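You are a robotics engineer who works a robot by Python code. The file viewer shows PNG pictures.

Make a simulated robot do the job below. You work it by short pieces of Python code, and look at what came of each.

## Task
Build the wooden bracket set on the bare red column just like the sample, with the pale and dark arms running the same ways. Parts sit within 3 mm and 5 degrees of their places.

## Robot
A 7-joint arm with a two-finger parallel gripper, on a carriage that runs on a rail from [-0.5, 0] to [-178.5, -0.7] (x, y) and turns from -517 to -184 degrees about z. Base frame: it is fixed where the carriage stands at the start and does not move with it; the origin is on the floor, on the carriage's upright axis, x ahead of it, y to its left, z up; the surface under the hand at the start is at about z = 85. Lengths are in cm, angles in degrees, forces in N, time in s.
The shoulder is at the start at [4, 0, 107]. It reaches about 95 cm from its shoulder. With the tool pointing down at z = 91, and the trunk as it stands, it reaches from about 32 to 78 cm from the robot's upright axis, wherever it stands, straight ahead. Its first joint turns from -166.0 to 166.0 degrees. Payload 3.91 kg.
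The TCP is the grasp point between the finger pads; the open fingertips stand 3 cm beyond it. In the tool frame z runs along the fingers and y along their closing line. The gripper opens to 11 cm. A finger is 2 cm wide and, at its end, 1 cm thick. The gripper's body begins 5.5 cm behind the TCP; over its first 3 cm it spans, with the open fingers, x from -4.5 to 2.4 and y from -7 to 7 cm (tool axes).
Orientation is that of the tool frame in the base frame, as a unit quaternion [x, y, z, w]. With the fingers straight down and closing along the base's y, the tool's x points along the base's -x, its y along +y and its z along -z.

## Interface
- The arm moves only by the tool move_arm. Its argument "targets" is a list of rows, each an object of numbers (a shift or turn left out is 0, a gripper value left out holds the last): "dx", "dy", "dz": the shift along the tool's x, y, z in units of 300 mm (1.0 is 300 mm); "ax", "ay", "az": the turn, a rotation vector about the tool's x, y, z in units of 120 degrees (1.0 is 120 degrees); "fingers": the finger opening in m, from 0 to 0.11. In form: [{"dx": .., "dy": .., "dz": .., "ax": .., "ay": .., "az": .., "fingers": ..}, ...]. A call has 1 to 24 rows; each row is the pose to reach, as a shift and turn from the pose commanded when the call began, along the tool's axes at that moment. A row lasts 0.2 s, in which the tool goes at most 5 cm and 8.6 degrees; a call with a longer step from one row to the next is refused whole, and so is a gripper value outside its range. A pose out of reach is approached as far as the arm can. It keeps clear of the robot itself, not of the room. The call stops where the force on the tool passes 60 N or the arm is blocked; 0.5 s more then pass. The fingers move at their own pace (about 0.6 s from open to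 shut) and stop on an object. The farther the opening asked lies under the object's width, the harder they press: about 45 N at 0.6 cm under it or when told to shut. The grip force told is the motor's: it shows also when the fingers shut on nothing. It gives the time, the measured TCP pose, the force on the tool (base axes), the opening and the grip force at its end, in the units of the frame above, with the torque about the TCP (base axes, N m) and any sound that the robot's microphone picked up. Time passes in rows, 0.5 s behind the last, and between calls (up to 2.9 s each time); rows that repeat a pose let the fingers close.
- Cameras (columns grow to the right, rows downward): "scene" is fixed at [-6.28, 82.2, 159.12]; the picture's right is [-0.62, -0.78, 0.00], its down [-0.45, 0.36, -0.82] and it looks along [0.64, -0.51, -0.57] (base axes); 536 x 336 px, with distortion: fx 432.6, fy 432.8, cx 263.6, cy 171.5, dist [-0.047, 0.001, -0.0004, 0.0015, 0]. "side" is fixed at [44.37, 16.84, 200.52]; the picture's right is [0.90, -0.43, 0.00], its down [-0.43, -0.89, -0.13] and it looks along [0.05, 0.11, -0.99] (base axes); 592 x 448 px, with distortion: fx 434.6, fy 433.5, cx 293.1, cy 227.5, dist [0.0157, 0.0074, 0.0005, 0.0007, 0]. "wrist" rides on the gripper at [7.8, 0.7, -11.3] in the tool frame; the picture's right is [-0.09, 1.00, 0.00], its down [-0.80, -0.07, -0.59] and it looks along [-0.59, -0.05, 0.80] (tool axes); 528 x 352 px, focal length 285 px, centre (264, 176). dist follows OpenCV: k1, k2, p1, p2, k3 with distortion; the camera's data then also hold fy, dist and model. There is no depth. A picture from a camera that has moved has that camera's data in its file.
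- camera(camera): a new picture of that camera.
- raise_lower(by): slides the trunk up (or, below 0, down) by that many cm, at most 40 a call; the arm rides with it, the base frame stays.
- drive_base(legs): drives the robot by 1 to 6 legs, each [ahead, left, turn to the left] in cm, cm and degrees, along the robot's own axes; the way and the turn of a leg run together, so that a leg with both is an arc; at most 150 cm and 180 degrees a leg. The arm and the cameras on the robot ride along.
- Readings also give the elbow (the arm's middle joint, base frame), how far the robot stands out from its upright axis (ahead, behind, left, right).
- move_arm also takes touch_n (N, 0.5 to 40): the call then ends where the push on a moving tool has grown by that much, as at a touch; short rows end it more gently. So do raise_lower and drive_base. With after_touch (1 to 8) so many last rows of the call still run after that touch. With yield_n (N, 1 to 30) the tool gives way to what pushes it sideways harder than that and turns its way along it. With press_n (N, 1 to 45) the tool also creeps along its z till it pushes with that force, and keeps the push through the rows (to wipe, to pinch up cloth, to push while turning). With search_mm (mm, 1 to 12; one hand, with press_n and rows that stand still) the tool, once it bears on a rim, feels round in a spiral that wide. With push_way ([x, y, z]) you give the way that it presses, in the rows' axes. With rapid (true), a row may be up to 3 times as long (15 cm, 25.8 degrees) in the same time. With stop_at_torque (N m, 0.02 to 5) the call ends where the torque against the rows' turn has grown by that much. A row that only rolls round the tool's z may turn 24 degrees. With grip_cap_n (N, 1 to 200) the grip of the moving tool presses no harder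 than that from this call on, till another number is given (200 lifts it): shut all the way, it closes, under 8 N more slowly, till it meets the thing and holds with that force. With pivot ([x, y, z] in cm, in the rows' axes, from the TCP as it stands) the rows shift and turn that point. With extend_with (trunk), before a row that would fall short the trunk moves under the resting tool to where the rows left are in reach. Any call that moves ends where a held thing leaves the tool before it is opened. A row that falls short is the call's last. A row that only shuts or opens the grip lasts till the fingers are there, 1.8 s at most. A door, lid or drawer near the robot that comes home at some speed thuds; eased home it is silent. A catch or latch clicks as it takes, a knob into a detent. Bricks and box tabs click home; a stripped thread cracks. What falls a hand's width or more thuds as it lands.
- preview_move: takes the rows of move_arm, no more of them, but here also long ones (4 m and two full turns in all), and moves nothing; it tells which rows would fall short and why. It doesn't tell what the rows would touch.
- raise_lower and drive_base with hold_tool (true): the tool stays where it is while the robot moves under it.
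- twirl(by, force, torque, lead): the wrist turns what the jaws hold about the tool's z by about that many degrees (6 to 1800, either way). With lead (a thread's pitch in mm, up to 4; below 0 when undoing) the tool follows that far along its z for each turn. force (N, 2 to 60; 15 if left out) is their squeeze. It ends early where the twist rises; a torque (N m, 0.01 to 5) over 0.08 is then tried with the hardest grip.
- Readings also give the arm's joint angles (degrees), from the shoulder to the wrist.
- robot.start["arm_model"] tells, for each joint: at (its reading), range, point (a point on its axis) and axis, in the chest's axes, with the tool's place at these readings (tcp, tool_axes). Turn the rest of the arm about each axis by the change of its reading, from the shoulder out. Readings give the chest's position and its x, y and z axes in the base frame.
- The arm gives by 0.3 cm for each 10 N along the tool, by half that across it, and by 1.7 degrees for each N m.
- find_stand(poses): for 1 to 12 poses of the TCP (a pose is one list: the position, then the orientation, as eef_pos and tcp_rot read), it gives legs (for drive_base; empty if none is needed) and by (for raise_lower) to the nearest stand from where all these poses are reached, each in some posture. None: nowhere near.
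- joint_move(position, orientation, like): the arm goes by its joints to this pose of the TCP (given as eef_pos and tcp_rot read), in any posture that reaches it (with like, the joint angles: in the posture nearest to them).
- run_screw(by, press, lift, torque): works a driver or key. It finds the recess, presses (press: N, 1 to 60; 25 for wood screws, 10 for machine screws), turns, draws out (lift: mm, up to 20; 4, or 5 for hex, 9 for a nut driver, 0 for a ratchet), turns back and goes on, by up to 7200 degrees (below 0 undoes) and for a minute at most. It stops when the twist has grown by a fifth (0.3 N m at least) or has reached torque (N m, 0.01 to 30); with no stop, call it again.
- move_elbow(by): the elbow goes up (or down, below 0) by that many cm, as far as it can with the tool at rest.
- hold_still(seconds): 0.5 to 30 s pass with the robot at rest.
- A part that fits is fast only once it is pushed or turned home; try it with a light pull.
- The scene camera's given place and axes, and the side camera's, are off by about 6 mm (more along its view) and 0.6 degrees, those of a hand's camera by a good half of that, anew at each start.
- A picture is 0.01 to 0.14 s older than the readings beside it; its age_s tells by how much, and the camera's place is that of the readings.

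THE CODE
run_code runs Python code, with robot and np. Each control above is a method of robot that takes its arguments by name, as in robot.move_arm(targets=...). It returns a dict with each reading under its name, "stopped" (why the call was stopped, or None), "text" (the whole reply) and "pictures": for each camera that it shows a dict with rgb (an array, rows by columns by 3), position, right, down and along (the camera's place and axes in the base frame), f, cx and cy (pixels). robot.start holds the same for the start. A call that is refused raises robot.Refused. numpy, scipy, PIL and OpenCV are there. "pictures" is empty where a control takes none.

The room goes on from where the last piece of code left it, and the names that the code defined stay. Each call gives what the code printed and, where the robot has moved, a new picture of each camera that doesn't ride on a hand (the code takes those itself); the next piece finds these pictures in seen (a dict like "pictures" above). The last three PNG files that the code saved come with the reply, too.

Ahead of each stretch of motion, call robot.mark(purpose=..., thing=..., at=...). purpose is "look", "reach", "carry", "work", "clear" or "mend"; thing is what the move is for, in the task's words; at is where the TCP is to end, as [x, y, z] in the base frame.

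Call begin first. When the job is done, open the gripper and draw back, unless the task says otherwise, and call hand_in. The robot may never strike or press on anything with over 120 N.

Request:
begin()

```text
The code runs in /workdir/runs/start0.
time: 0.0
eef_pos: [42.87, -17.26, 117.59]
tcp_rot: [0.0, 1.0, 0.0, 0.001]
contact_force: [0.0, -0.3, 0.5]
ft_torque: [0.01, 0.01, -0.01]
opening: 11.0
finger_force: 0.1
joint angles: [-4.1, 5.5, -30.1, 101.5, 2.9, 73.8, -26.7]
elbow: [11.26, -1.13, 144.6]
trunk travel left (down, up): [-51.5, 7.5]
robot x, y, heading: [0.33, -0.12, 0.1]
stands out: [48.1, 199.5, 24.2, 24.2]
chest position: [-0.01, 0.01, 107.03]
chest axes: [[1.0, 0.0, 0.0], [0.0, 1.0, 0.0], [0.0, 0.0, 1.0]]
at 0 s; pictures: scene, side
```

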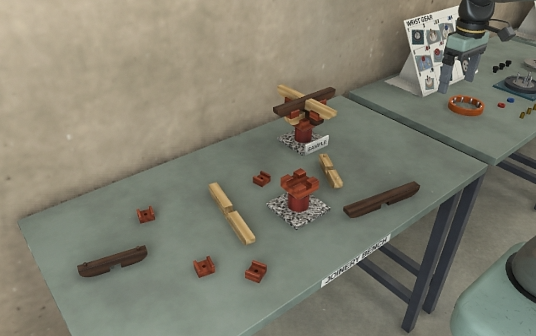

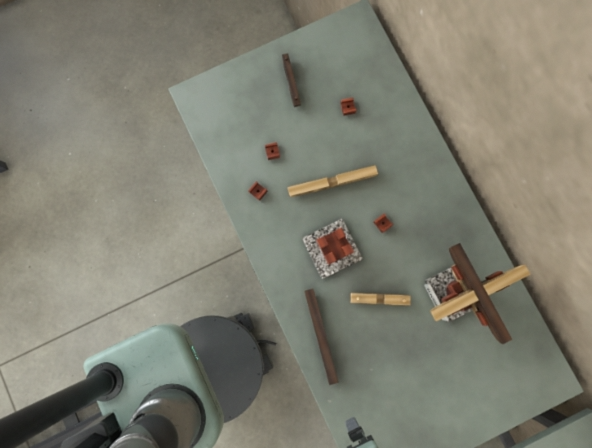

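```python
import numpy as np, cv2
from PIL import Image
print(robot.start.keys())
print(robot.start['text'])
print(robot.start['arm_model'])
P=robot.start['pictures']
for k,v in P.items():
    print(k,{a:b for a,b in v.items() if a!='rgb'})
def save(name,rgb,box=None,s=4):
    im=Image.fromarray(np.asarray(rgb,dtype=np.uint8))
    if box: im=im.crop(box)
    im=im.resize((int(im.width*s),int(im.height*s)),Image.BICUBIC)
    im.save(name)
save('a.png',P['scene']['rgb'],(240,70,430,240),6)
save('b.png',P['side']['rgb'],(280,190,550,400),4.5)
w=robot.camera(camera='wrist')
print(w['text'])
save('c.png',w['pictures']['wrist']['rgb'],None,2)
```

```text
dict_keys(['stopped', 'text', 'time', 'eef_pos', 'tcp_rot', 'contact_force', 'ft_torque', 'opening', 'finger_force', 'joint angles', 'elbow', 'trunk travel left (down, up)', 'robot x, y, heading', 'stands out', 'chest position', 'chest axes', 'pictures', 'arm_model'])
time: 0.0
eef_pos: [42.87, -17.26, 117.59]
tcp_rot: [0.0, 1.0, 0.0, 0.001]
contact_force: [0.0, -0.3, 0.5]
ft_torque: [0.01, 0.01, -0.01]
opening: 11.0
finger_force: 0.1
joint angles: [-4.1, 5.5, -30.1, 101.5, 2.9, 73.8, -26.7]
elbow: [11.26, -1.13, 144.6]
trunk travel left (down, up): [-51.5, 7.5]
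robot x, y, heading: [0.33, -0.12, 0.1]
stands out: [48.1, 199.5, 24.2, 24.2]
chest position: [-0.01, 0.01, 107.03]
chest axes: [[1.0, 0.0, 0.0], [0.0, 1.0, 0.0], [0.0, 0.0, 1.0]]
{'at': [-4.08, 5.49, -30.1, 101.51, 2.86, 73.76, -26.7], 'range': [[-164.0, 164.0], [-84.0, 118.0], [-147.0, 147.0], [2.0, 147.0], [-164.0, 164.0], [-115.0, 115.0], [-172.0, 172.0]], 'point': [[4.0, 0.0, -16.0], [4.0, 0.0, 0.0], [5.09, 0.08, 11.35], [11.01, -1.4, 37.51], [21.91, -6.68, 37.92], [42.91, -17.24, 31.07], [42.91, -17.24, 24.07]], 'axis': [[0.0, 0.0, -1.0], [-0.0711, 0.9975, 0.0], [0.0954, 0.0068, 0.9954], [0.4364, 0.8985, -0.0479], [0.8577, -0.4315, -0.2797], [0.4494, 0.8933, 0.0], [0.0, 0.0, -1.0]], 'slides': [False, False, False, False, False, False, False], 'tcp': [42.91, -17.24, 10.57], 'tool_axes': [[-1.0, 0.0001, 0.0], [0.0001, 1.0, 0.0], [0.0, 0.0, -1.0]]}
scene {'position': array([ -6.28,  82.2 , 159.12]), 'right': array([-0.6245, -0.781 ,  0.    ]), 'down': array([-0.4467,  0.3572, -0.8203]), 'along': array([ 0.6407, -0.5123, -0.5719]), 'f': 432.6, 'cx': 263.6, 'cy': 171.5, 'fy': 432.8, 'dist': array([-0.047 ,  0.001 , -0.0004,  0.0015,  0.    ]), 'model': 'radial', 'age_s': 0.048}
wrist {'position': array([ 35.12, -16.57, 128.91]), 'right': array([8.860e-02, 9.961e-01, 9.000e-04]), 'down': array([ 0.8009, -0.0719,  0.5946]), 'along': array([ 0.5923, -0.052 , -0.8041]), 'f': 284.9, 'cx': 264.0, 'cy': 176.0, 'age_s': 0.027}
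side {'position': array([ 44.37,  16.84, 200.52]), 'right': array([ 0.9005, -0.4349,  0.    ]), 'down': array([-0.4314, -0.8933, -0.1262]), 'along': array([ 0.0549,  0.1136, -0.992 ]), 'f': 434.6, 'cx': 293.1, 'cy': 227.5, 'fy': 433.5, 'dist': array([0.0157, 0.0074, 0.0005, 0.0007, 0.    ]), 'model': 'radial', 'age_s': 0.045}
taken
at 0 s; pictures: a.png, b.png, c.png
```

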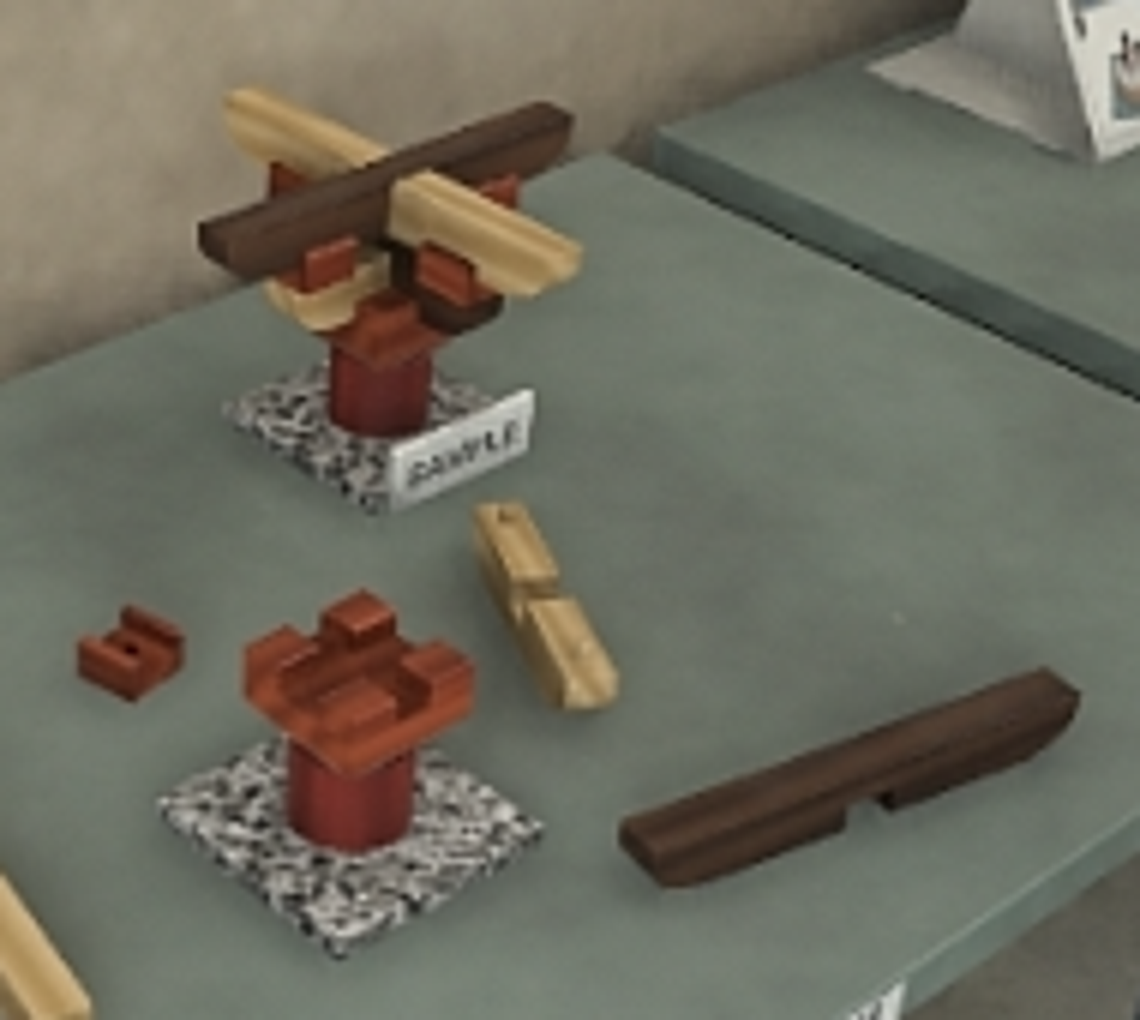

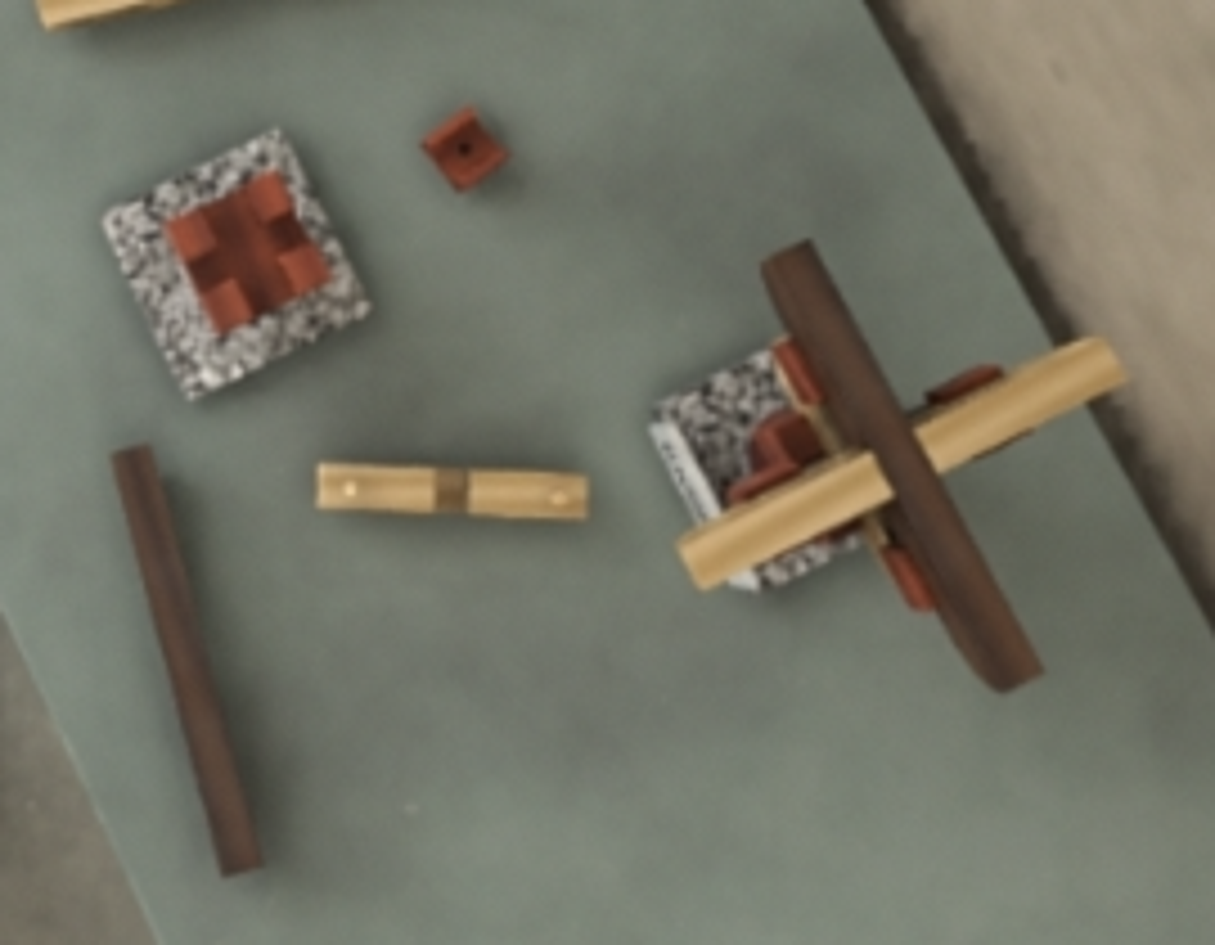

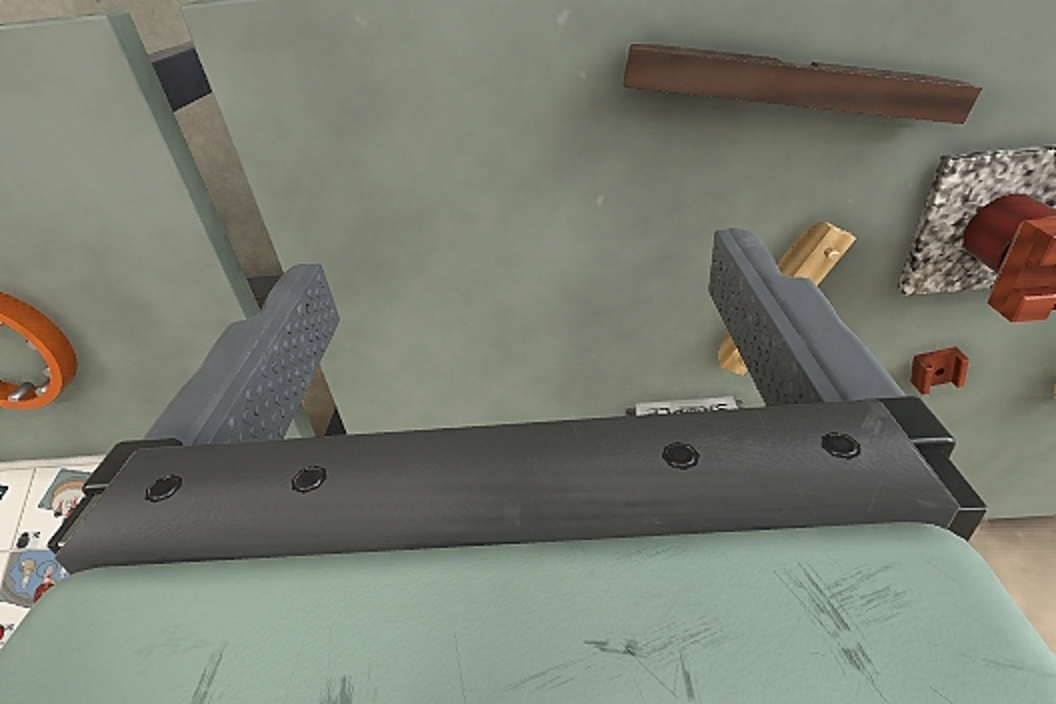

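```python
def grab(cam,n=1):
    ps=[robot.camera(camera=cam)['pictures'][cam] for i in range(n)]
    p=dict(ps[0]); p['rgb']=np.mean([q['rgb'].astype(float) for q in ps],0)
    p['sd']=np.std([q['rgb'].astype(float) for q in ps],0).mean()
    return p
S0=grab('scene',6); D0=grab('side',6); W0=grab('wrist',4)
print(S0['sd'],D0['sd'],W0['sd'])
save('a.png',S0['rgb'],(65,160,285,300),5.5)
save('b.png',D0['rgb'],(235,40,405,240),5.5)
save('c.png',S0['rgb'],(268,75,348,165),12)
```

```text
0.6716589601735697 0.6844939122564867 4.668535828608416
at 0 s; pictures: a.png, b.png, c.png
```

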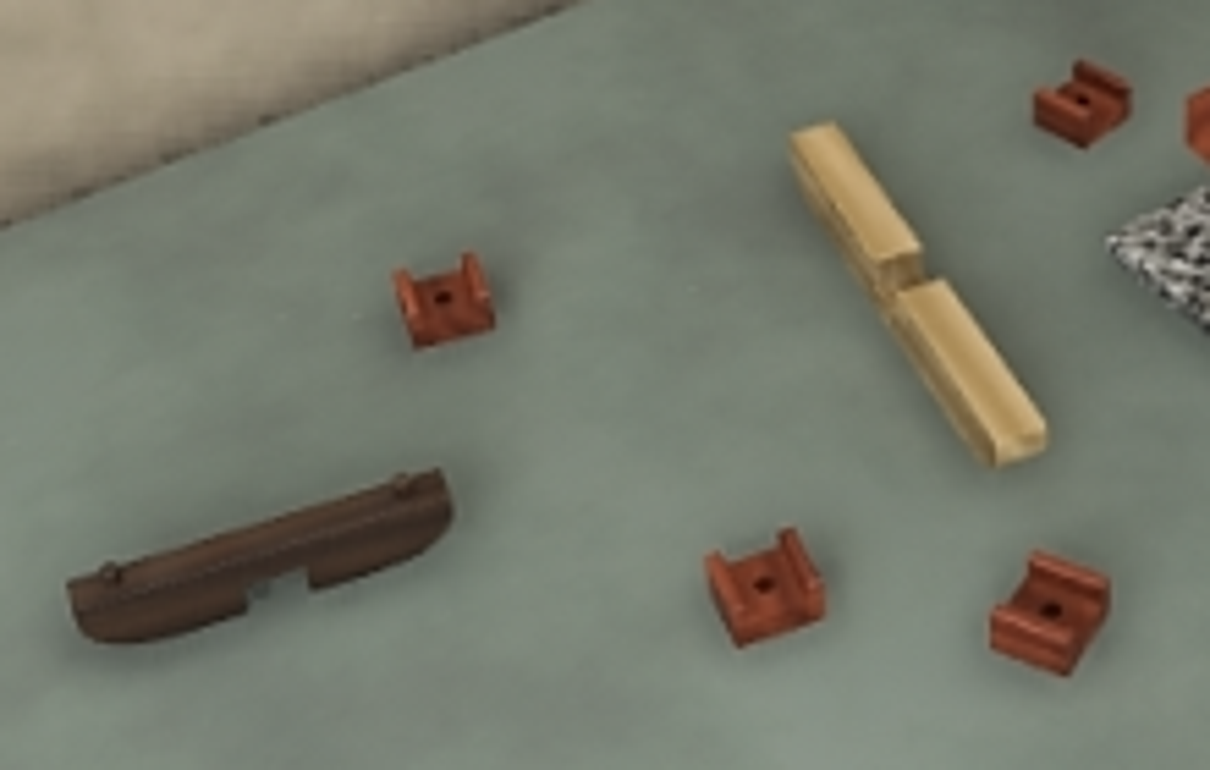

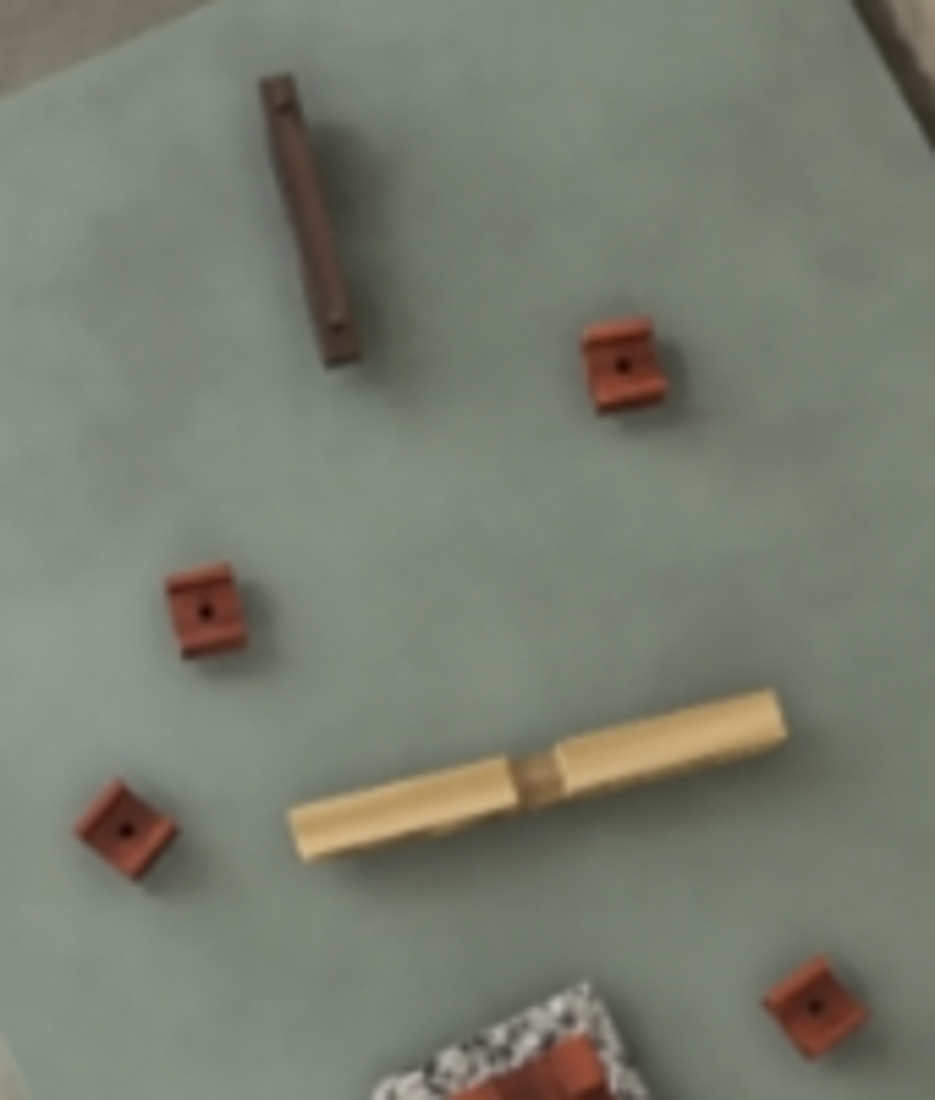

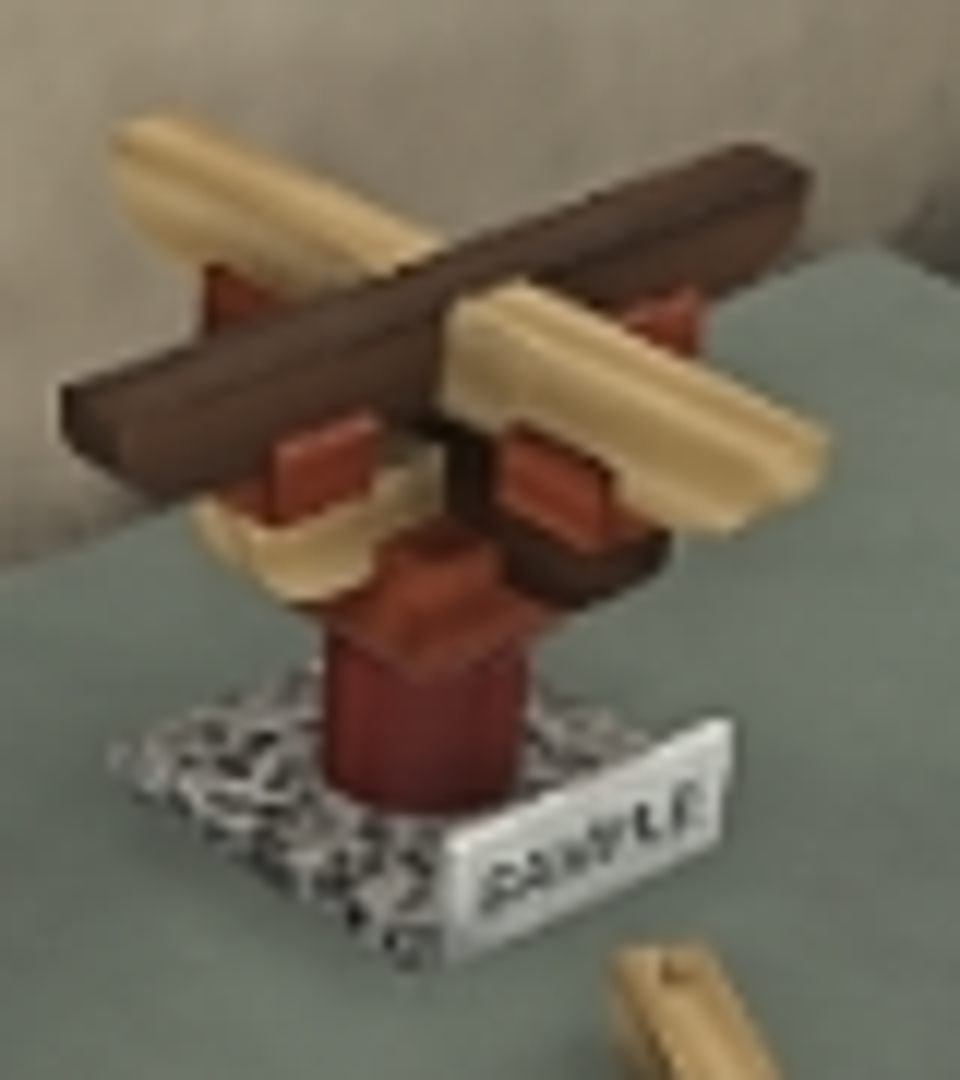

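```python
from scipy.spatial.transform import Rotation as Rot
from scipy.optimize import least_squares
def camR(p): return np.array([p['right'],p['down'],p['along']],float)
def proj(p,X):
    X=np.atleast_2d(np.asarray(X,float))
    c=(X-p['position'])@camR(p).T
    x=c[:,0]/c[:,2]; y=c[:,1]/c[:,2]
    if 'dist' in p:
        k1,k2,p1,p2,k3=p['dist']; r2=x*x+y*y; g=1+k1*r2+k2*r2**2+k3*r2**3
        x,y=x*g+2*p1*x*y+p2*(r2+2*x*x), y*g+p1*(r2+2*y*y)+2*p2*x*y
    return np.stack([p['f']*x+p['cx'],p.get('fy',p['f'])*y+p['cy']],1)
def ray(p,uv):
    K=np.array([[p['f'],0,p['cx']],[0,p.get('fy',p['f']),p['cy']],[0,0,1]])
    xy=cv2.undistortPoints(np.array(uv,float).reshape(1,1,2),K,np.array(p.get('dist',np.zeros(5)),float)).ravel()
    d=camR(p).T@np.array([xy[0],xy[1],1]); return d/np.linalg.norm(d)
def onz(p,uv,z):
    d=ray(p,uv); return p['position']+d*(z-p['position'][2])/d[2]
def tri(obs):
    A=np.zeros((3,3)); b=np.zeros(3)
    for p,uv in obs:
        d=ray(p,uv); M=np.eye(3)-np.outer(d,d); A+=M; b+=M@p['position']
    X=np.linalg.solve(A,b)
    return X,[np.round(proj(p,X)[0]-uv,1) for p,uv in obs]
def px(box,s,u,v): return np.array([box[0]+u/s-0.5,box[1]+v/s-0.5])
sa=lambda u,v:px((65,160),5.5,u,v); da=lambda u,v:px((235,40),5.5,u,v)
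sb=lambda u,v:px((240,70),6,u,v); db=lambda u,v:px((280,190),4.5,u,v)
wc=lambda u,v:px((0,0),2,u,v)
F={'b1':[(S0,sa(1081,100)),(D0,da(815,1007)),(W0,wc(940,373))],
'b2':[(S0,sa(443,298)),(D0,da(623,365))],
'b3':[(S0,sa(764,584)),(D0,da(205,610))],
'b4':[(S0,sa(1050,610)),(D0,da(127,830))],
'sd_peg1':[(S0,sa(112,570)),(D0,da(281,98))],
'sd_peg2':[(S0,sa(403,480)),(D0,da(336,318))],
'sp_peg1':[(S0,sb(580,650)),(D0,db(350,488)),(W0,wc(832,253))],
'sp_peg2':[(S0,sb(506,510)),(D0,db(559,497))],
'lp1':[(S0,sa(790,135)),(D0,da(773,690))],
'lp2':[(S0,sa(833,122)),(D0,da(787,735))],
'lp3':[(S0,sa(995,437)),(D0,da(290,812))],
'lp4':[(S0,sa(1045,420)),(D0,da(302,860))],
'ld1':[(S0,sb(620,825)),(D0,db(149,445)),(W0,wc(964,124))],
'ld2':[(S0,sb(1080,692)),(D0,db(222,877)),(W0,wc(630,47))],
'cap1':[(S0,sb(245,648)),(D0,db(277,171))],
'cap2':[(S0,sb(362,590)),(D0,db(331,277))],
'cap3':[(S0,sb(473,660)),(D0,db(222,333))],
'base1':[(S0,sb(158,800)),(D0,db(277,128))],
'base2':[(S0,sb(335,948)),(D0,db(101,213))],
'base3':[(S0,sb(545,822)),(D0,db(191,401)),(W0,wc(942,157))],
}
for k,o in F.items():
    X,r=tri(o); print(k,X.round(2),r, tri(o[:2])[0].round(2))
save('c.png',W0['rgb'],(300,0,528,220),5)
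```

```text
b1 [72.67 20.16 86.42] [array([-0.4,  1.5]), array([1.3, 2. ]), array([2.9, 1.3])] [72.2  20.61 87.49]
b2 [78.5  53.38 87.29] [array([-0.3, -0.1]), array([-0.1,  0.3])] [78.5  53.38 87.29]
b3 [54.46 51.09 86.97] [array([-0.9, -0.3]), array([-0.2,  0.7])] [54.46 51.09 86.97]
b4 [46.3  42.8  86.81] [array([-1.1, -0.3]), array([-0.3,  0.9])] [46.3  42.8  86.81]
sd_peg1 [68.8  72.15 89.62] [array([-0.6, -0.2]), array([-0.1,  0.5])] [68.8  72.15 89.62]
sd_peg2 [66.3  60.8  89.58] [array([-0.6, -0.2]), array([-0.1,  0.5])] [66.3  60.8  89.58]
sp_peg1 [57.38  5.67 88.62] [array([-0.7,  1.1]), array([1.1, 2.2]), array([3. , 0.4])] [57.08  6.21 89.45]
sp_peg2 [67.31  0.75 89.8 ] [array([-0.8, -0.2]), array([-0.4,  0.9])] [67.31  0.75 89.8 ]
lp1 [77.05 35.08 89.13] [array([-0.5, -0.2]), array([-0.2,  0.6])] [77.05 35.08 89.13]
lp2 [76.64 32.82 89.13] [array([-0.6, -0.2]), array([-0.2,  0.6])] [76.64 32.82 89.13]
lp3 [53.71 39.81 88.96] [array([-0.6, -0.2]), array([-0.2,  0.5])] [53.71 39.81 88.96]
lp4 [53.23 37.49 88.91] [array([-0.5, -0.1]), array([-0.1,  0.4])] [53.23 37.49 88.91]
ld1 [48.29 12.82 87.87] [array([-1.1,  0.6]), array([1.1, 1.8]), array([ 3.1, -1.3])] [48.01 13.2  88.5 ]
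ld2 [ 41.38 -10.28  88.27] [array([-1.5,  0.4]), array([1. , 2.7]), array([ 3.1, -1.9])] [41.13 -9.68 88.89]
cap1 [60.54 23.64 95.46] [array([-0.9, -0.2]), array([-0.3,  0.9])] [60.54 23.64 95.46]
cap2 [60.46 17.18 95.71] [array([-1.2, -0.3]), array([-0.5,  1.2])] [60.46 17.18 95.71]
cap3 [53.85 17.01 95.63] [array([-1.3, -0.3]), array([-0.6,  1.3])] [53.85 17.01 95.63]
base1 [62.93 26.44 87.16] [array([-1. , -0.3]), array([-0.4,  0.9])] [62.93 26.44 87.16]
base2 [51.44 26.42 86.59] [array([-1.3, -0.3]), array([-0.5,  1.2])] [51.44 26.42 86.59]
base3 [51.58 13.71 86.  ] [array([-0.9,  1.7]), array([1.2, 2.9]), array([4.3, 1.1])] [51.28 14.32 87.16]
at 0 s; pictures: c.png
```

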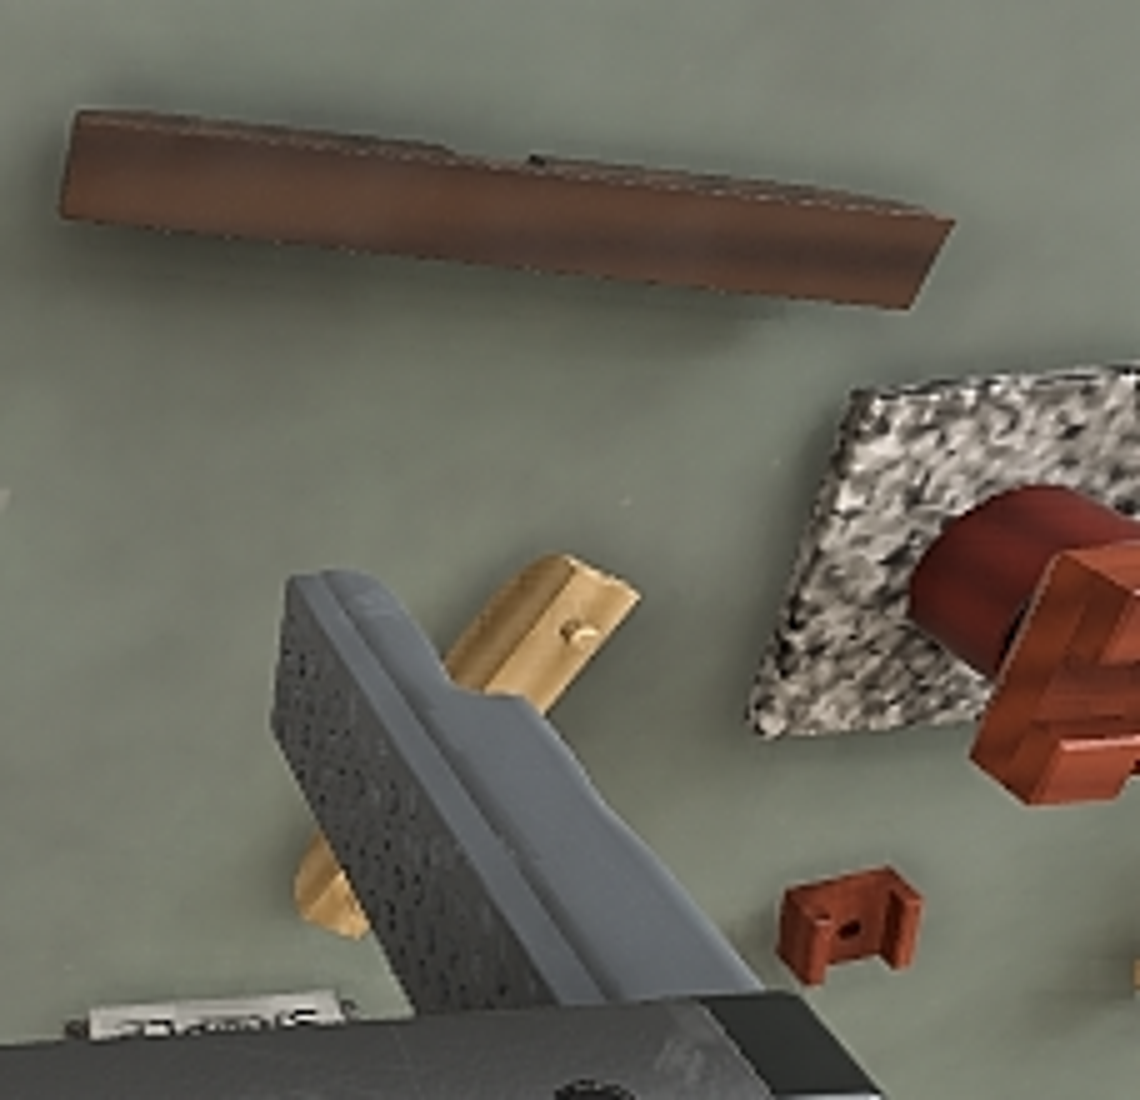

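```python
AM=robot.start['arm_model']
q0=np.array(AM['at']); PT=np.array(AM['point']); AX=np.array(AM['axis']); AX/=np.linalg.norm(AX,axis=1)[:,None]
RNG=np.array(AM['range'])
def fk(q,chest=(0,0,107.03),full=False):
    R=np.eye(3); t=np.zeros(3); pts=[]
    for i in range(7):
        pts.append(R@PT[i]+t+chest)
        Ri=Rot.from_rotvec(AX[i]*np.radians(q[i]-q0[i])).as_matrix()
        t=R@(PT[i]-Ri@PT[i])+t; R=R@Ri
    p=R@np.array(AM['tcp'])+t+chest; RR=R@np.array(AM['tool_axes']).T
    return (p,RR,pts) if full else (p,RR)
for e in (2,5,10,15,20,25,30,40):
    p,R_,pts=fk([0,90,0,e,0,0,0],full=True); print(e,np.linalg.norm(pts[5]-pts[1]).round(2),pts[3].round(2))
def Rt(head,tilt=0):
    # head: heading of tool x (camera side); tilt: tool z leans toward that heading (camera on top)
    h=np.radians(head); t=np.radians(tilt); u=np.array([np.cos(h),np.sin(h),0]); k=np.array([0,0,1.])
    z=u*np.sin(t)-k*np.cos(t); x=u*np.cos(t)+k*np.sin(t)
    return np.stack([x,np.cross(z,x),z],1)
def quat(R): return Rot.from_matrix(R).as_quat().tolist()
for nm,tip,h in (('sd',np.array([67.5,66.5,87])-4*np.array([.215,.977,0]),77.6),('b2',np.array([78.7,54.0,86.5]),72),('b2',np.array([78.8,54,86.5]),60),('b2',np.array([79,53.9,86.5]),50),('b2',np.array([79,53.8,86.5]),35)):
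    for t in (45,50,55,60,65,70,75):
        R_=Rt(h,t); p=tip-3*R_[:,2]; wv=p-20.5*R_[:,2]-np.array([4,0,107])
        r=robot.find_stand(poses=[p.tolist()+quat(R_)])
        print(nm,h,t,np.linalg.norm(wv).round(1),np.linalg.norm(wv[:2]).round(1),r['text'].replace('\n',' | '))
for k,o in {'s1':[(S0,px((268,75),12,828,440)),(D0,db(703,590))],'s2':[(S0,px((268,75),12,60,385)),(D0,db(809,239))],'s3':[(S0,px((268,75),12,750,143)),(D0,db(1044,671))],'s4':[(S0,px((268,75),12,108,130)),(D0,db(1104,337))]}.items(): print(k,tri(o))
save('a.png',S0['rgb'],(425,0,525,105),9)
save('b.png',D0['rgb'],(320,400,400,448),9)
```

```text
2 74.11 [ 42.    -0.   103.25]
5 74.25 [ 42.    -0.   103.25]
10 74.37 [ 42.    -0.   103.25]
15 74.35 [ 42.    -0.   103.25]
20 74.18 [ 42.    -0.   103.25]
25 73.88 [ 42.    -0.   103.25]
30 73.43 [ 42.    -0.   103.25]
40 72.12 [ 42.    -0.   103.25]
sd 77.6 45 75.2 75.1 legs: None | by: None
sd 77.6 50 74.2 74.0 legs: None | by: None
sd 77.6 55 73.4 73.1 legs: None | by: None
sd 77.6 60 72.7 72.2 legs: None | by: None
sd 77.6 65 72.2 71.5 legs: None | by: None
sd 77.6 70 72.0 71.0 legs: [[0.0, 0.0, 15.0]] | by: -10.0
sd 77.6 75 71.9 70.5 legs: [] | by: -10.0
b2 72 45 79.5 79.4 legs: None | by: None
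b2 72 50 78.5 78.4 legs: None | by: None
b2 72 55 77.8 77.5 legs: None | by: None
b2 72 60 77.2 76.7 legs: None | by: None
b2 72 65 76.7 76.0 legs: None | by: None
b2 72 70 76.5 75.5 legs: None | by: None
b2 72 75 76.4 75.0 legs: None | by: None
b2 60 45 77.5 77.4 legs: None | by: None
b2 60 50 76.4 76.2 legs: None | by: None
b2 60 55 75.4 75.1 legs: None | by: None
b2 60 60 74.7 74.2 legs: None | by: None
b2 60 65 74.1 73.3 legs: None | by: None
b2 60 70 73.7 72.7 legs: None | by: None
b2 60 75 73.6 72.1 legs: None | by: None
b2 50 45 76.5 76.4 legs: None | by: None
b2 50 50 75.2 75.0 legs: None | by: None
b2 50 55 74.2 73.9 legs: None | by: None
b2 50 60 73.3 72.8 legs: None | by: None
b2 50 65 72.7 71.9 legs: None | by: None
b2 50 70 72.3 71.2 legs: None | by: None
b2 50 75 72.0 70.6 legs: [[0.0, 0.0, 15.0]] | by: -10.0
b2 35 45 75.8 75.7 legs: None | by: None
b2 35 50 74.5 74.3 legs: None | by: None
b2 35 55 73.4 73.1 legs: None | by: None
b2 35 60 72.5 72.0 legs: None | by: None
b2 35 65 71.8 71.0 legs: [[0.0, 0.0, 15.0]] | by: -10.0
b2 35 70 71.3 70.2 legs: [] | by: -10.0
b2 35 75 71.1 69.6 legs: [] | by: -10.0
s1 (array([ 69.01274937,  -4.68291421, 101.73175514]), [array([-1.2, -0.2]), array([-0.6,  1.5])])
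s2 (array([ 82.00678733,   8.51111204, 102.23872013]), [array([-0.7, -0.2]), array([-0.3,  0.8])])
s3 (array([ 81.93357247, -15.17581331, 102.15428027]), [array([-1.3, -0.2]), array([-0.7,  1.7])])
s4 (array([ 92.75340986,  -2.08891757, 102.3614036 ]), [array([-0.5, -0.2]), array([-0.3,  0.7])])
at 0 s; pictures: scene, side, a.png, b.png
```

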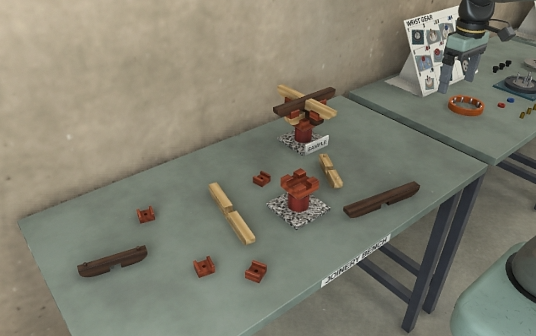

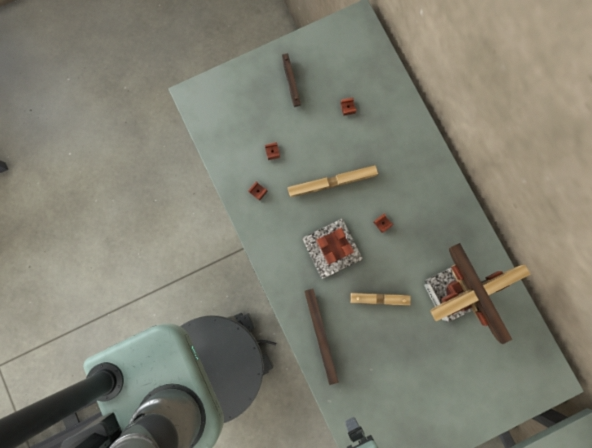

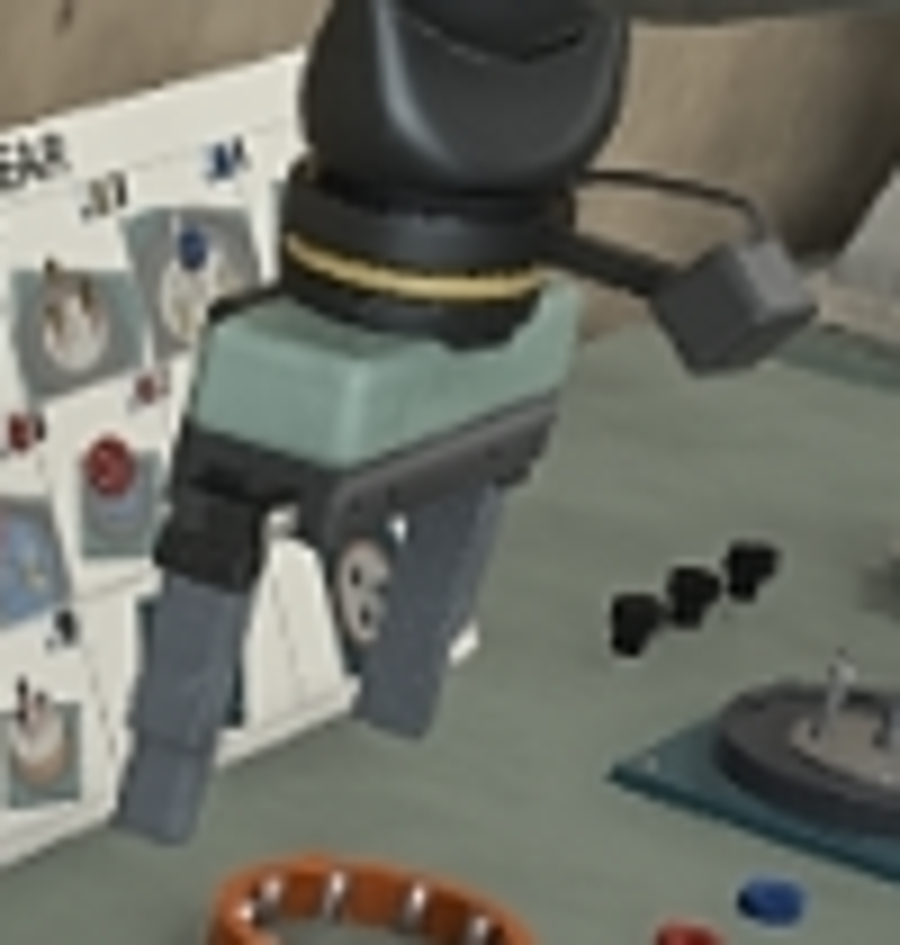

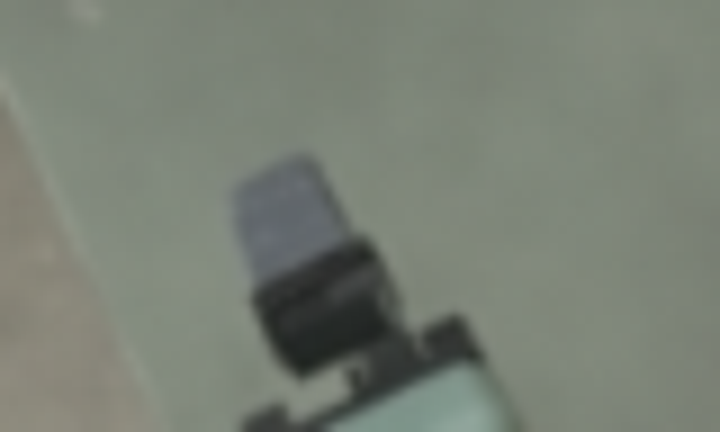

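```python
from scipy.spatial.transform import Slerp
last=robot.start
def pose(r=None):
    r=r or last
    return np.array(r['eef_pos'],float),Rot.from_quat(r['tcp_rot']).as_matrix()
def row(p0,R0,p,R,f=None):
    d=R0.T@(np.asarray(p)-p0)/30.; a=Rot.from_matrix(R0.T@R).as_rotvec(degrees=True)/120.
    r=dict(dx=float(d[0]),dy=float(d[1]),dz=float(d[2]),ax=float(a[0]),ay=float(a[1]),az=float(a[2]))
    if f is not None: r['fingers']=float(np.clip(f/100.,0,0.11))
    return r
def prev(wps):
    p0,R0=pose()
    r=robot.preview_move(targets=[row(p0,R0,p,R) for p,R in wps]); print(r['text']); return r
def tcp_of(tip,R): return np.asarray(tip,float)-3*R[:,2]
base=[([60.2,4.6,90],Rt(152)),([60.2,4.6,104],Rt(152)),([57.2,22.7,104],Rt(90)),([57.2,22.7,99],Rt(90)),([57.2,22.7,106],Rt(90))]
for t in (50,55,60):
    R_=Rt(77.6,t); g=tcp_of(np.array([67.5,66.5,87])-4*np.array([.215,.977,0]),R_)
    R2=Rt(0,t); pl=tcp_of([53.2,20.4,95.7],R2)
    print('tilt',t)
    r=prev(base+[(g+[0,0,5],R_),(g,R_),(g+[-2,-3,8],R_),((g+pl)/2+[0,0,10],Rt(39,t)),(pl+[0,0,6],R2),(pl,R2)])
print(r.keys())
```

```text
tilt 50
every row is in reach
tilt 55
every row is in reach
tilt 60
every row is in reach
dict_keys(['stopped', 'text', 'every row is in reach', 'pictures'])
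at 0 s; pictures: scene, side
```

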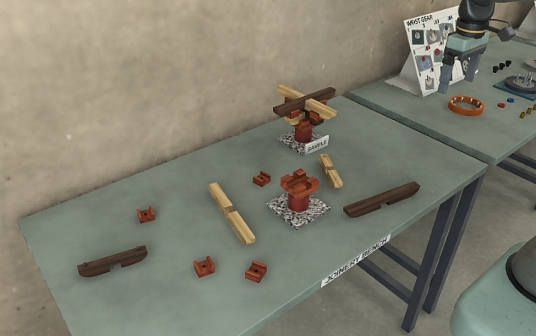

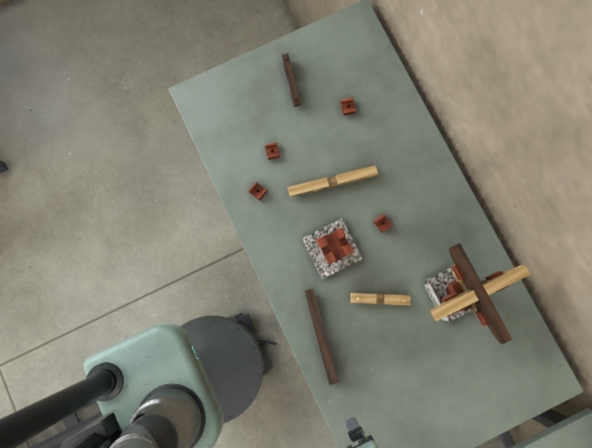

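```python
def plan(wps,f=None,blend=4.,vmax=4.2,wmax=7.8,acc=0.35,end=0.25,fspan=(0,0.8)):
    p0,R0=pose(); W=[(p0,Rot.from_matrix(R0))]+[(np.asarray(p,float),Rot.from_matrix(R)) for p,R in wps]
    def mix(a,b,s): return (a[0]+(b[0]-a[0])*s, a[1]*Rot.from_rotvec((a[1].inv()*b[1]).as_rotvec()*s))
    D=[W[0]]; cur=W[0]
    for i in range(1,len(W)):
        if i<len(W)-1:
            l0=np.linalg.norm(W[i][0]-W[i-1][0])+1e-6; l1=np.linalg.norm(W[i+1][0]-W[i][0])+1e-6
            b=blend[i-1] if hasattr(blend,'__len__') else blend
            a=mix(W[i],W[i-1],min(.5,b/l0)); c=mix(W[i],W[i+1],min(.5,b/l1))
            D+=[mix(cur,a,s) for s in np.linspace(0,1,41)[1:]]
            D+=[mix(mix(a,W[i],s),mix(W[i],c,s),s) for s in np.linspace(0,1,31)[1:]]; cur=c
        else: D+=[mix(cur,W[i],s) for s in np.linspace(0,1,41)[1:]]
    ds=[max(np.linalg.norm(b[0]-a[0])/vmax,np.degrees((a[1].inv()*b[1]).magnitude())/wmax)+1e-9 for a,b in zip(D,D[1:])]
    s=np.r_[0,np.cumsum(ds)]; L=s[-1]; n=1
    while True:
        v=np.minimum(1,np.minimum(acc*np.arange(1,n+1),end*np.arange(n,0,-1)))
        if v.sum()>=L: break
        n+=1
    ss=np.cumsum(v)*L/v.sum(); out=[]; f0=last['opening']
    for x in ss:
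        j=min(np.searchsorted(s,x),len(s)-1); m=mix(D[j-1],D[j],np.clip((x-s[j-1])/(s[j]-s[j-1]),0,1))
        ff=None if f is None else f0+(f-f0)*np.clip((x/L-fspan[0])/(fspan[1]-fspan[0]),0,1)
        if ff is not None and abs(ff-f)<0.35: ff=f
        out.append((m[0],m[1].as_matrix(),ff))
    return out
def brief(r):
    p,R=pose(r)
    print('t',r['time'],'pos',p,'head %.2f'%np.degrees(np.arctan2(R[1,0],R[0,0])),'z',R[:,2].round(4),'F',r['contact_force'],'T',r['ft_torque'],'open',r['opening'],r['finger_force'],'q',r['joint angles'],'elbow',r['elbow'],'chest',r['chest position'][2],'STOP',r['stopped'])
    for k in r:
        if k not in robot.start: print('  ',k,r[k])
def run(path,**kw):
    global last
    while path:
        p0,R0=pose(); part,path=path[:24],path[24:]
        last=robot.move_arm(targets=[row(p0,R0,*x) for x in part],**kw); brief(last)
        if last['stopped']: break
    return last
def go(wps,f=None,opts={},**kw):
    pth=plan(wps,f,**kw); print(len(pth),'rows'); return run(pth,**opts)
V={}
def shot(name,n=10):
    p=grab('wrist',n); p['tcp'],p['Rq']=pose(); p['open']=last['opening']; V[name]=p; return p
shot('w0')
S0=grab('scene',10); D0=grab('side',10)
robot.mark(purpose='reach',thing='short pale arm',at=[60.4,4.0,90.0])
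go([([60.4,4.0,104],Rt(152)),([60.4,4.0,98],Rt(152))],f=6.0)
w=shot('w1'); save('a.png',w['rgb'],None,2.5)
print(last['text'])
```

```text
12 rows
t 2.9 pos [60.5   3.78 98.02] head 151.98 z [-0.0082 -0.     -1.    ] F [1.0, 0.4, 0.5] T [0.0, 0.0, 0.02] open 5.99 0.2 q [-18.3, 36.7, -20.9, 89.5, 14.8, 56.9, 21.1] elbow [28.58, 6.59, 135.5] chest 107.03 STOP None
   joints allow a turn about the tool's z of [180.0, -240.0]
time: 2.9
eef_pos: [60.5, 3.78, 98.02]
tcp_rot: [0.242, 0.97, -0.001, -0.004]
contact_force: [1.0, 0.4, 0.5]
ft_torque: [0.0, 0.0, 0.02]
opening: 5.99
finger_force: 0.2
joint angles: [-18.3, 36.7, -20.9, 89.5, 14.8, 56.9, 21.1]
elbow: [28.58, 6.59, 135.5]
joints allow a turn about the tool's z of: [180.0, -240.0]
trunk travel left (down, up): [-51.5, 7.5]
robot x, y, heading: [0.33, -0.12, 0.1]
stands out: [65.4, 199.5, 24.2, 20.9]
chest position: [-0.01, 0.01, 107.03]
chest axes: [[1.0, 0.0, 0.0], [0.0, 1.0, 0.0], [0.0, 0.0, 1.0]]
at 3 s; pictures: scene, side, a.png
```

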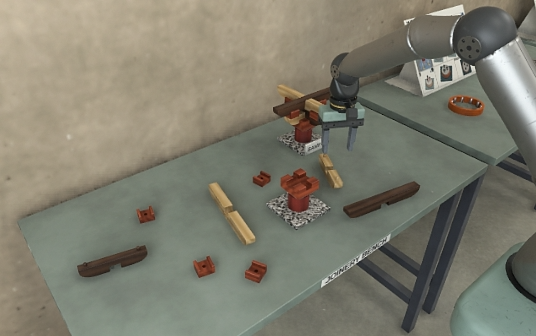

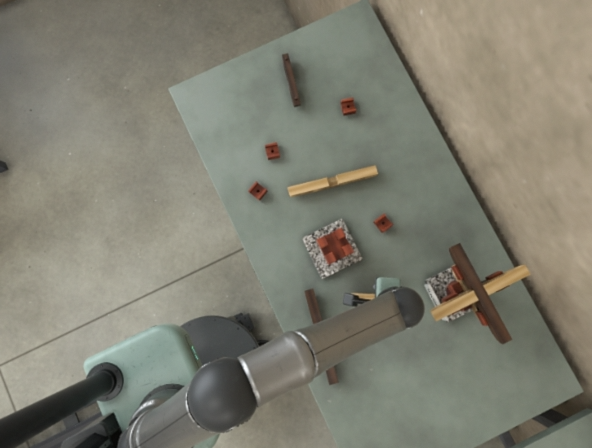

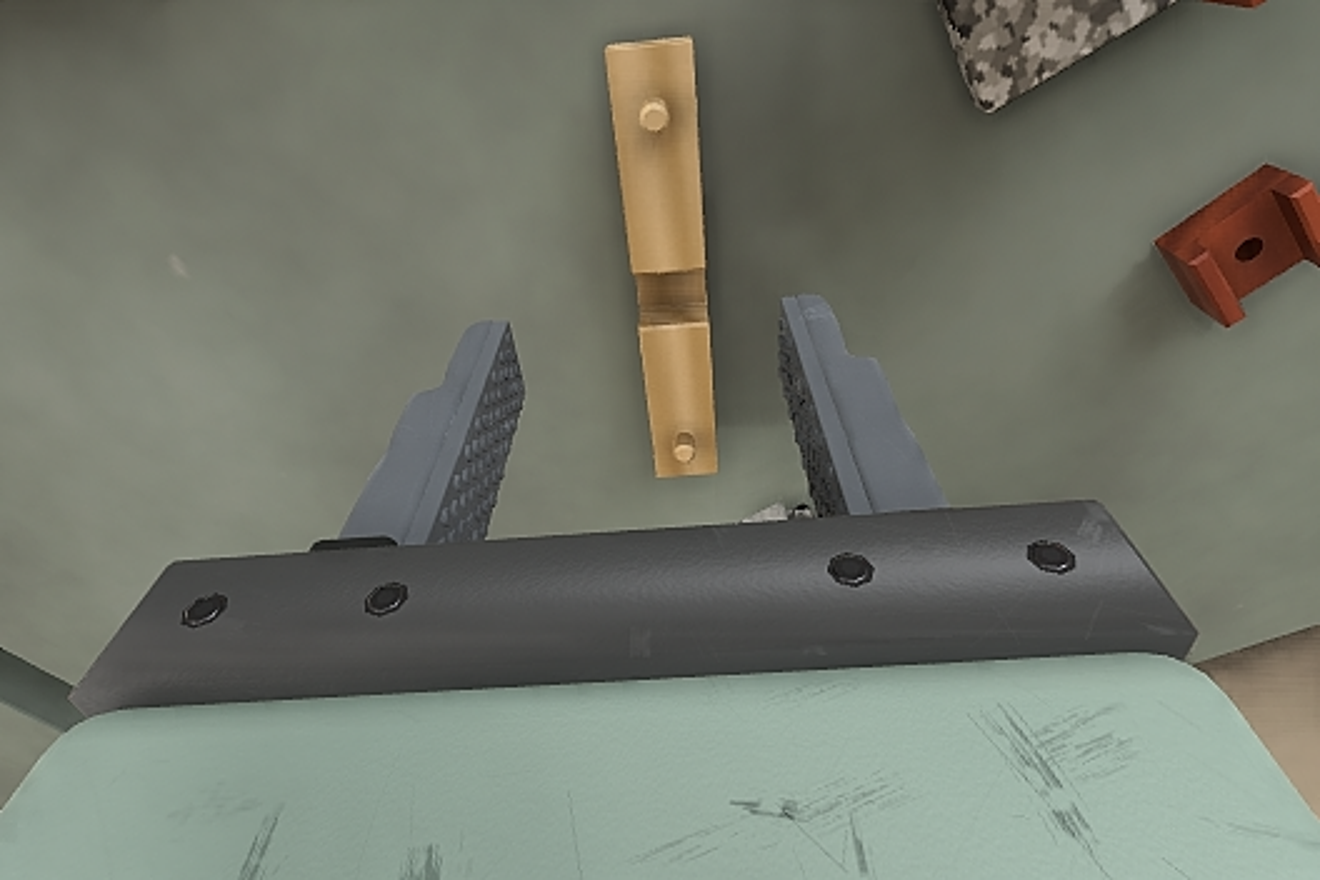

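```python
for r in (robot.start,last):
    p,R_=fk(r['joint angles']); print(p.round(2),r['eef_pos'],Rot.from_matrix(R_.T@pose(r)[1]).as_rotvec(degrees=True).round(2))
for k,v in V.items():
    print(k,(v['Rq'].T@(v['position']-v['tcp'])).round(3),(camR(v)@v['Rq']).round(4))
S1=grab('scene',8); D1=grab('side',8)
save('a.png',V['w1']['rgb'],(170,5,360,205),6)
save('b.png',V['w1']['rgb'],(368,0,528,140),8)
save('c.png',V['w0']['rgb'],(100,100,440,230),4)
```

```text
[ 42.92 -17.21 117.6 ] [42.87, -17.26, 117.59] [ 0.05 -0.13  0.  ]
[60.48  3.8  98.09] [60.5, 3.78, 98.02] [ 0.1   0.09 -0.09]
w0 [  7.727   0.69  -11.335] [[-8.860e-02  9.961e-01 -7.000e-04]
 [-8.021e-01 -7.190e-02 -5.930e-01]
 [-5.907e-01 -5.200e-02  8.053e-01]]
w1 [  7.878   0.747 -11.406] [[-8.780e-02  9.961e-01 -1.000e-04]
 [-7.991e-01 -7.060e-02 -5.970e-01]
 [-5.947e-01 -5.240e-02  8.022e-01]]
at 3 s; pictures: a.png, b.png, c.png
```

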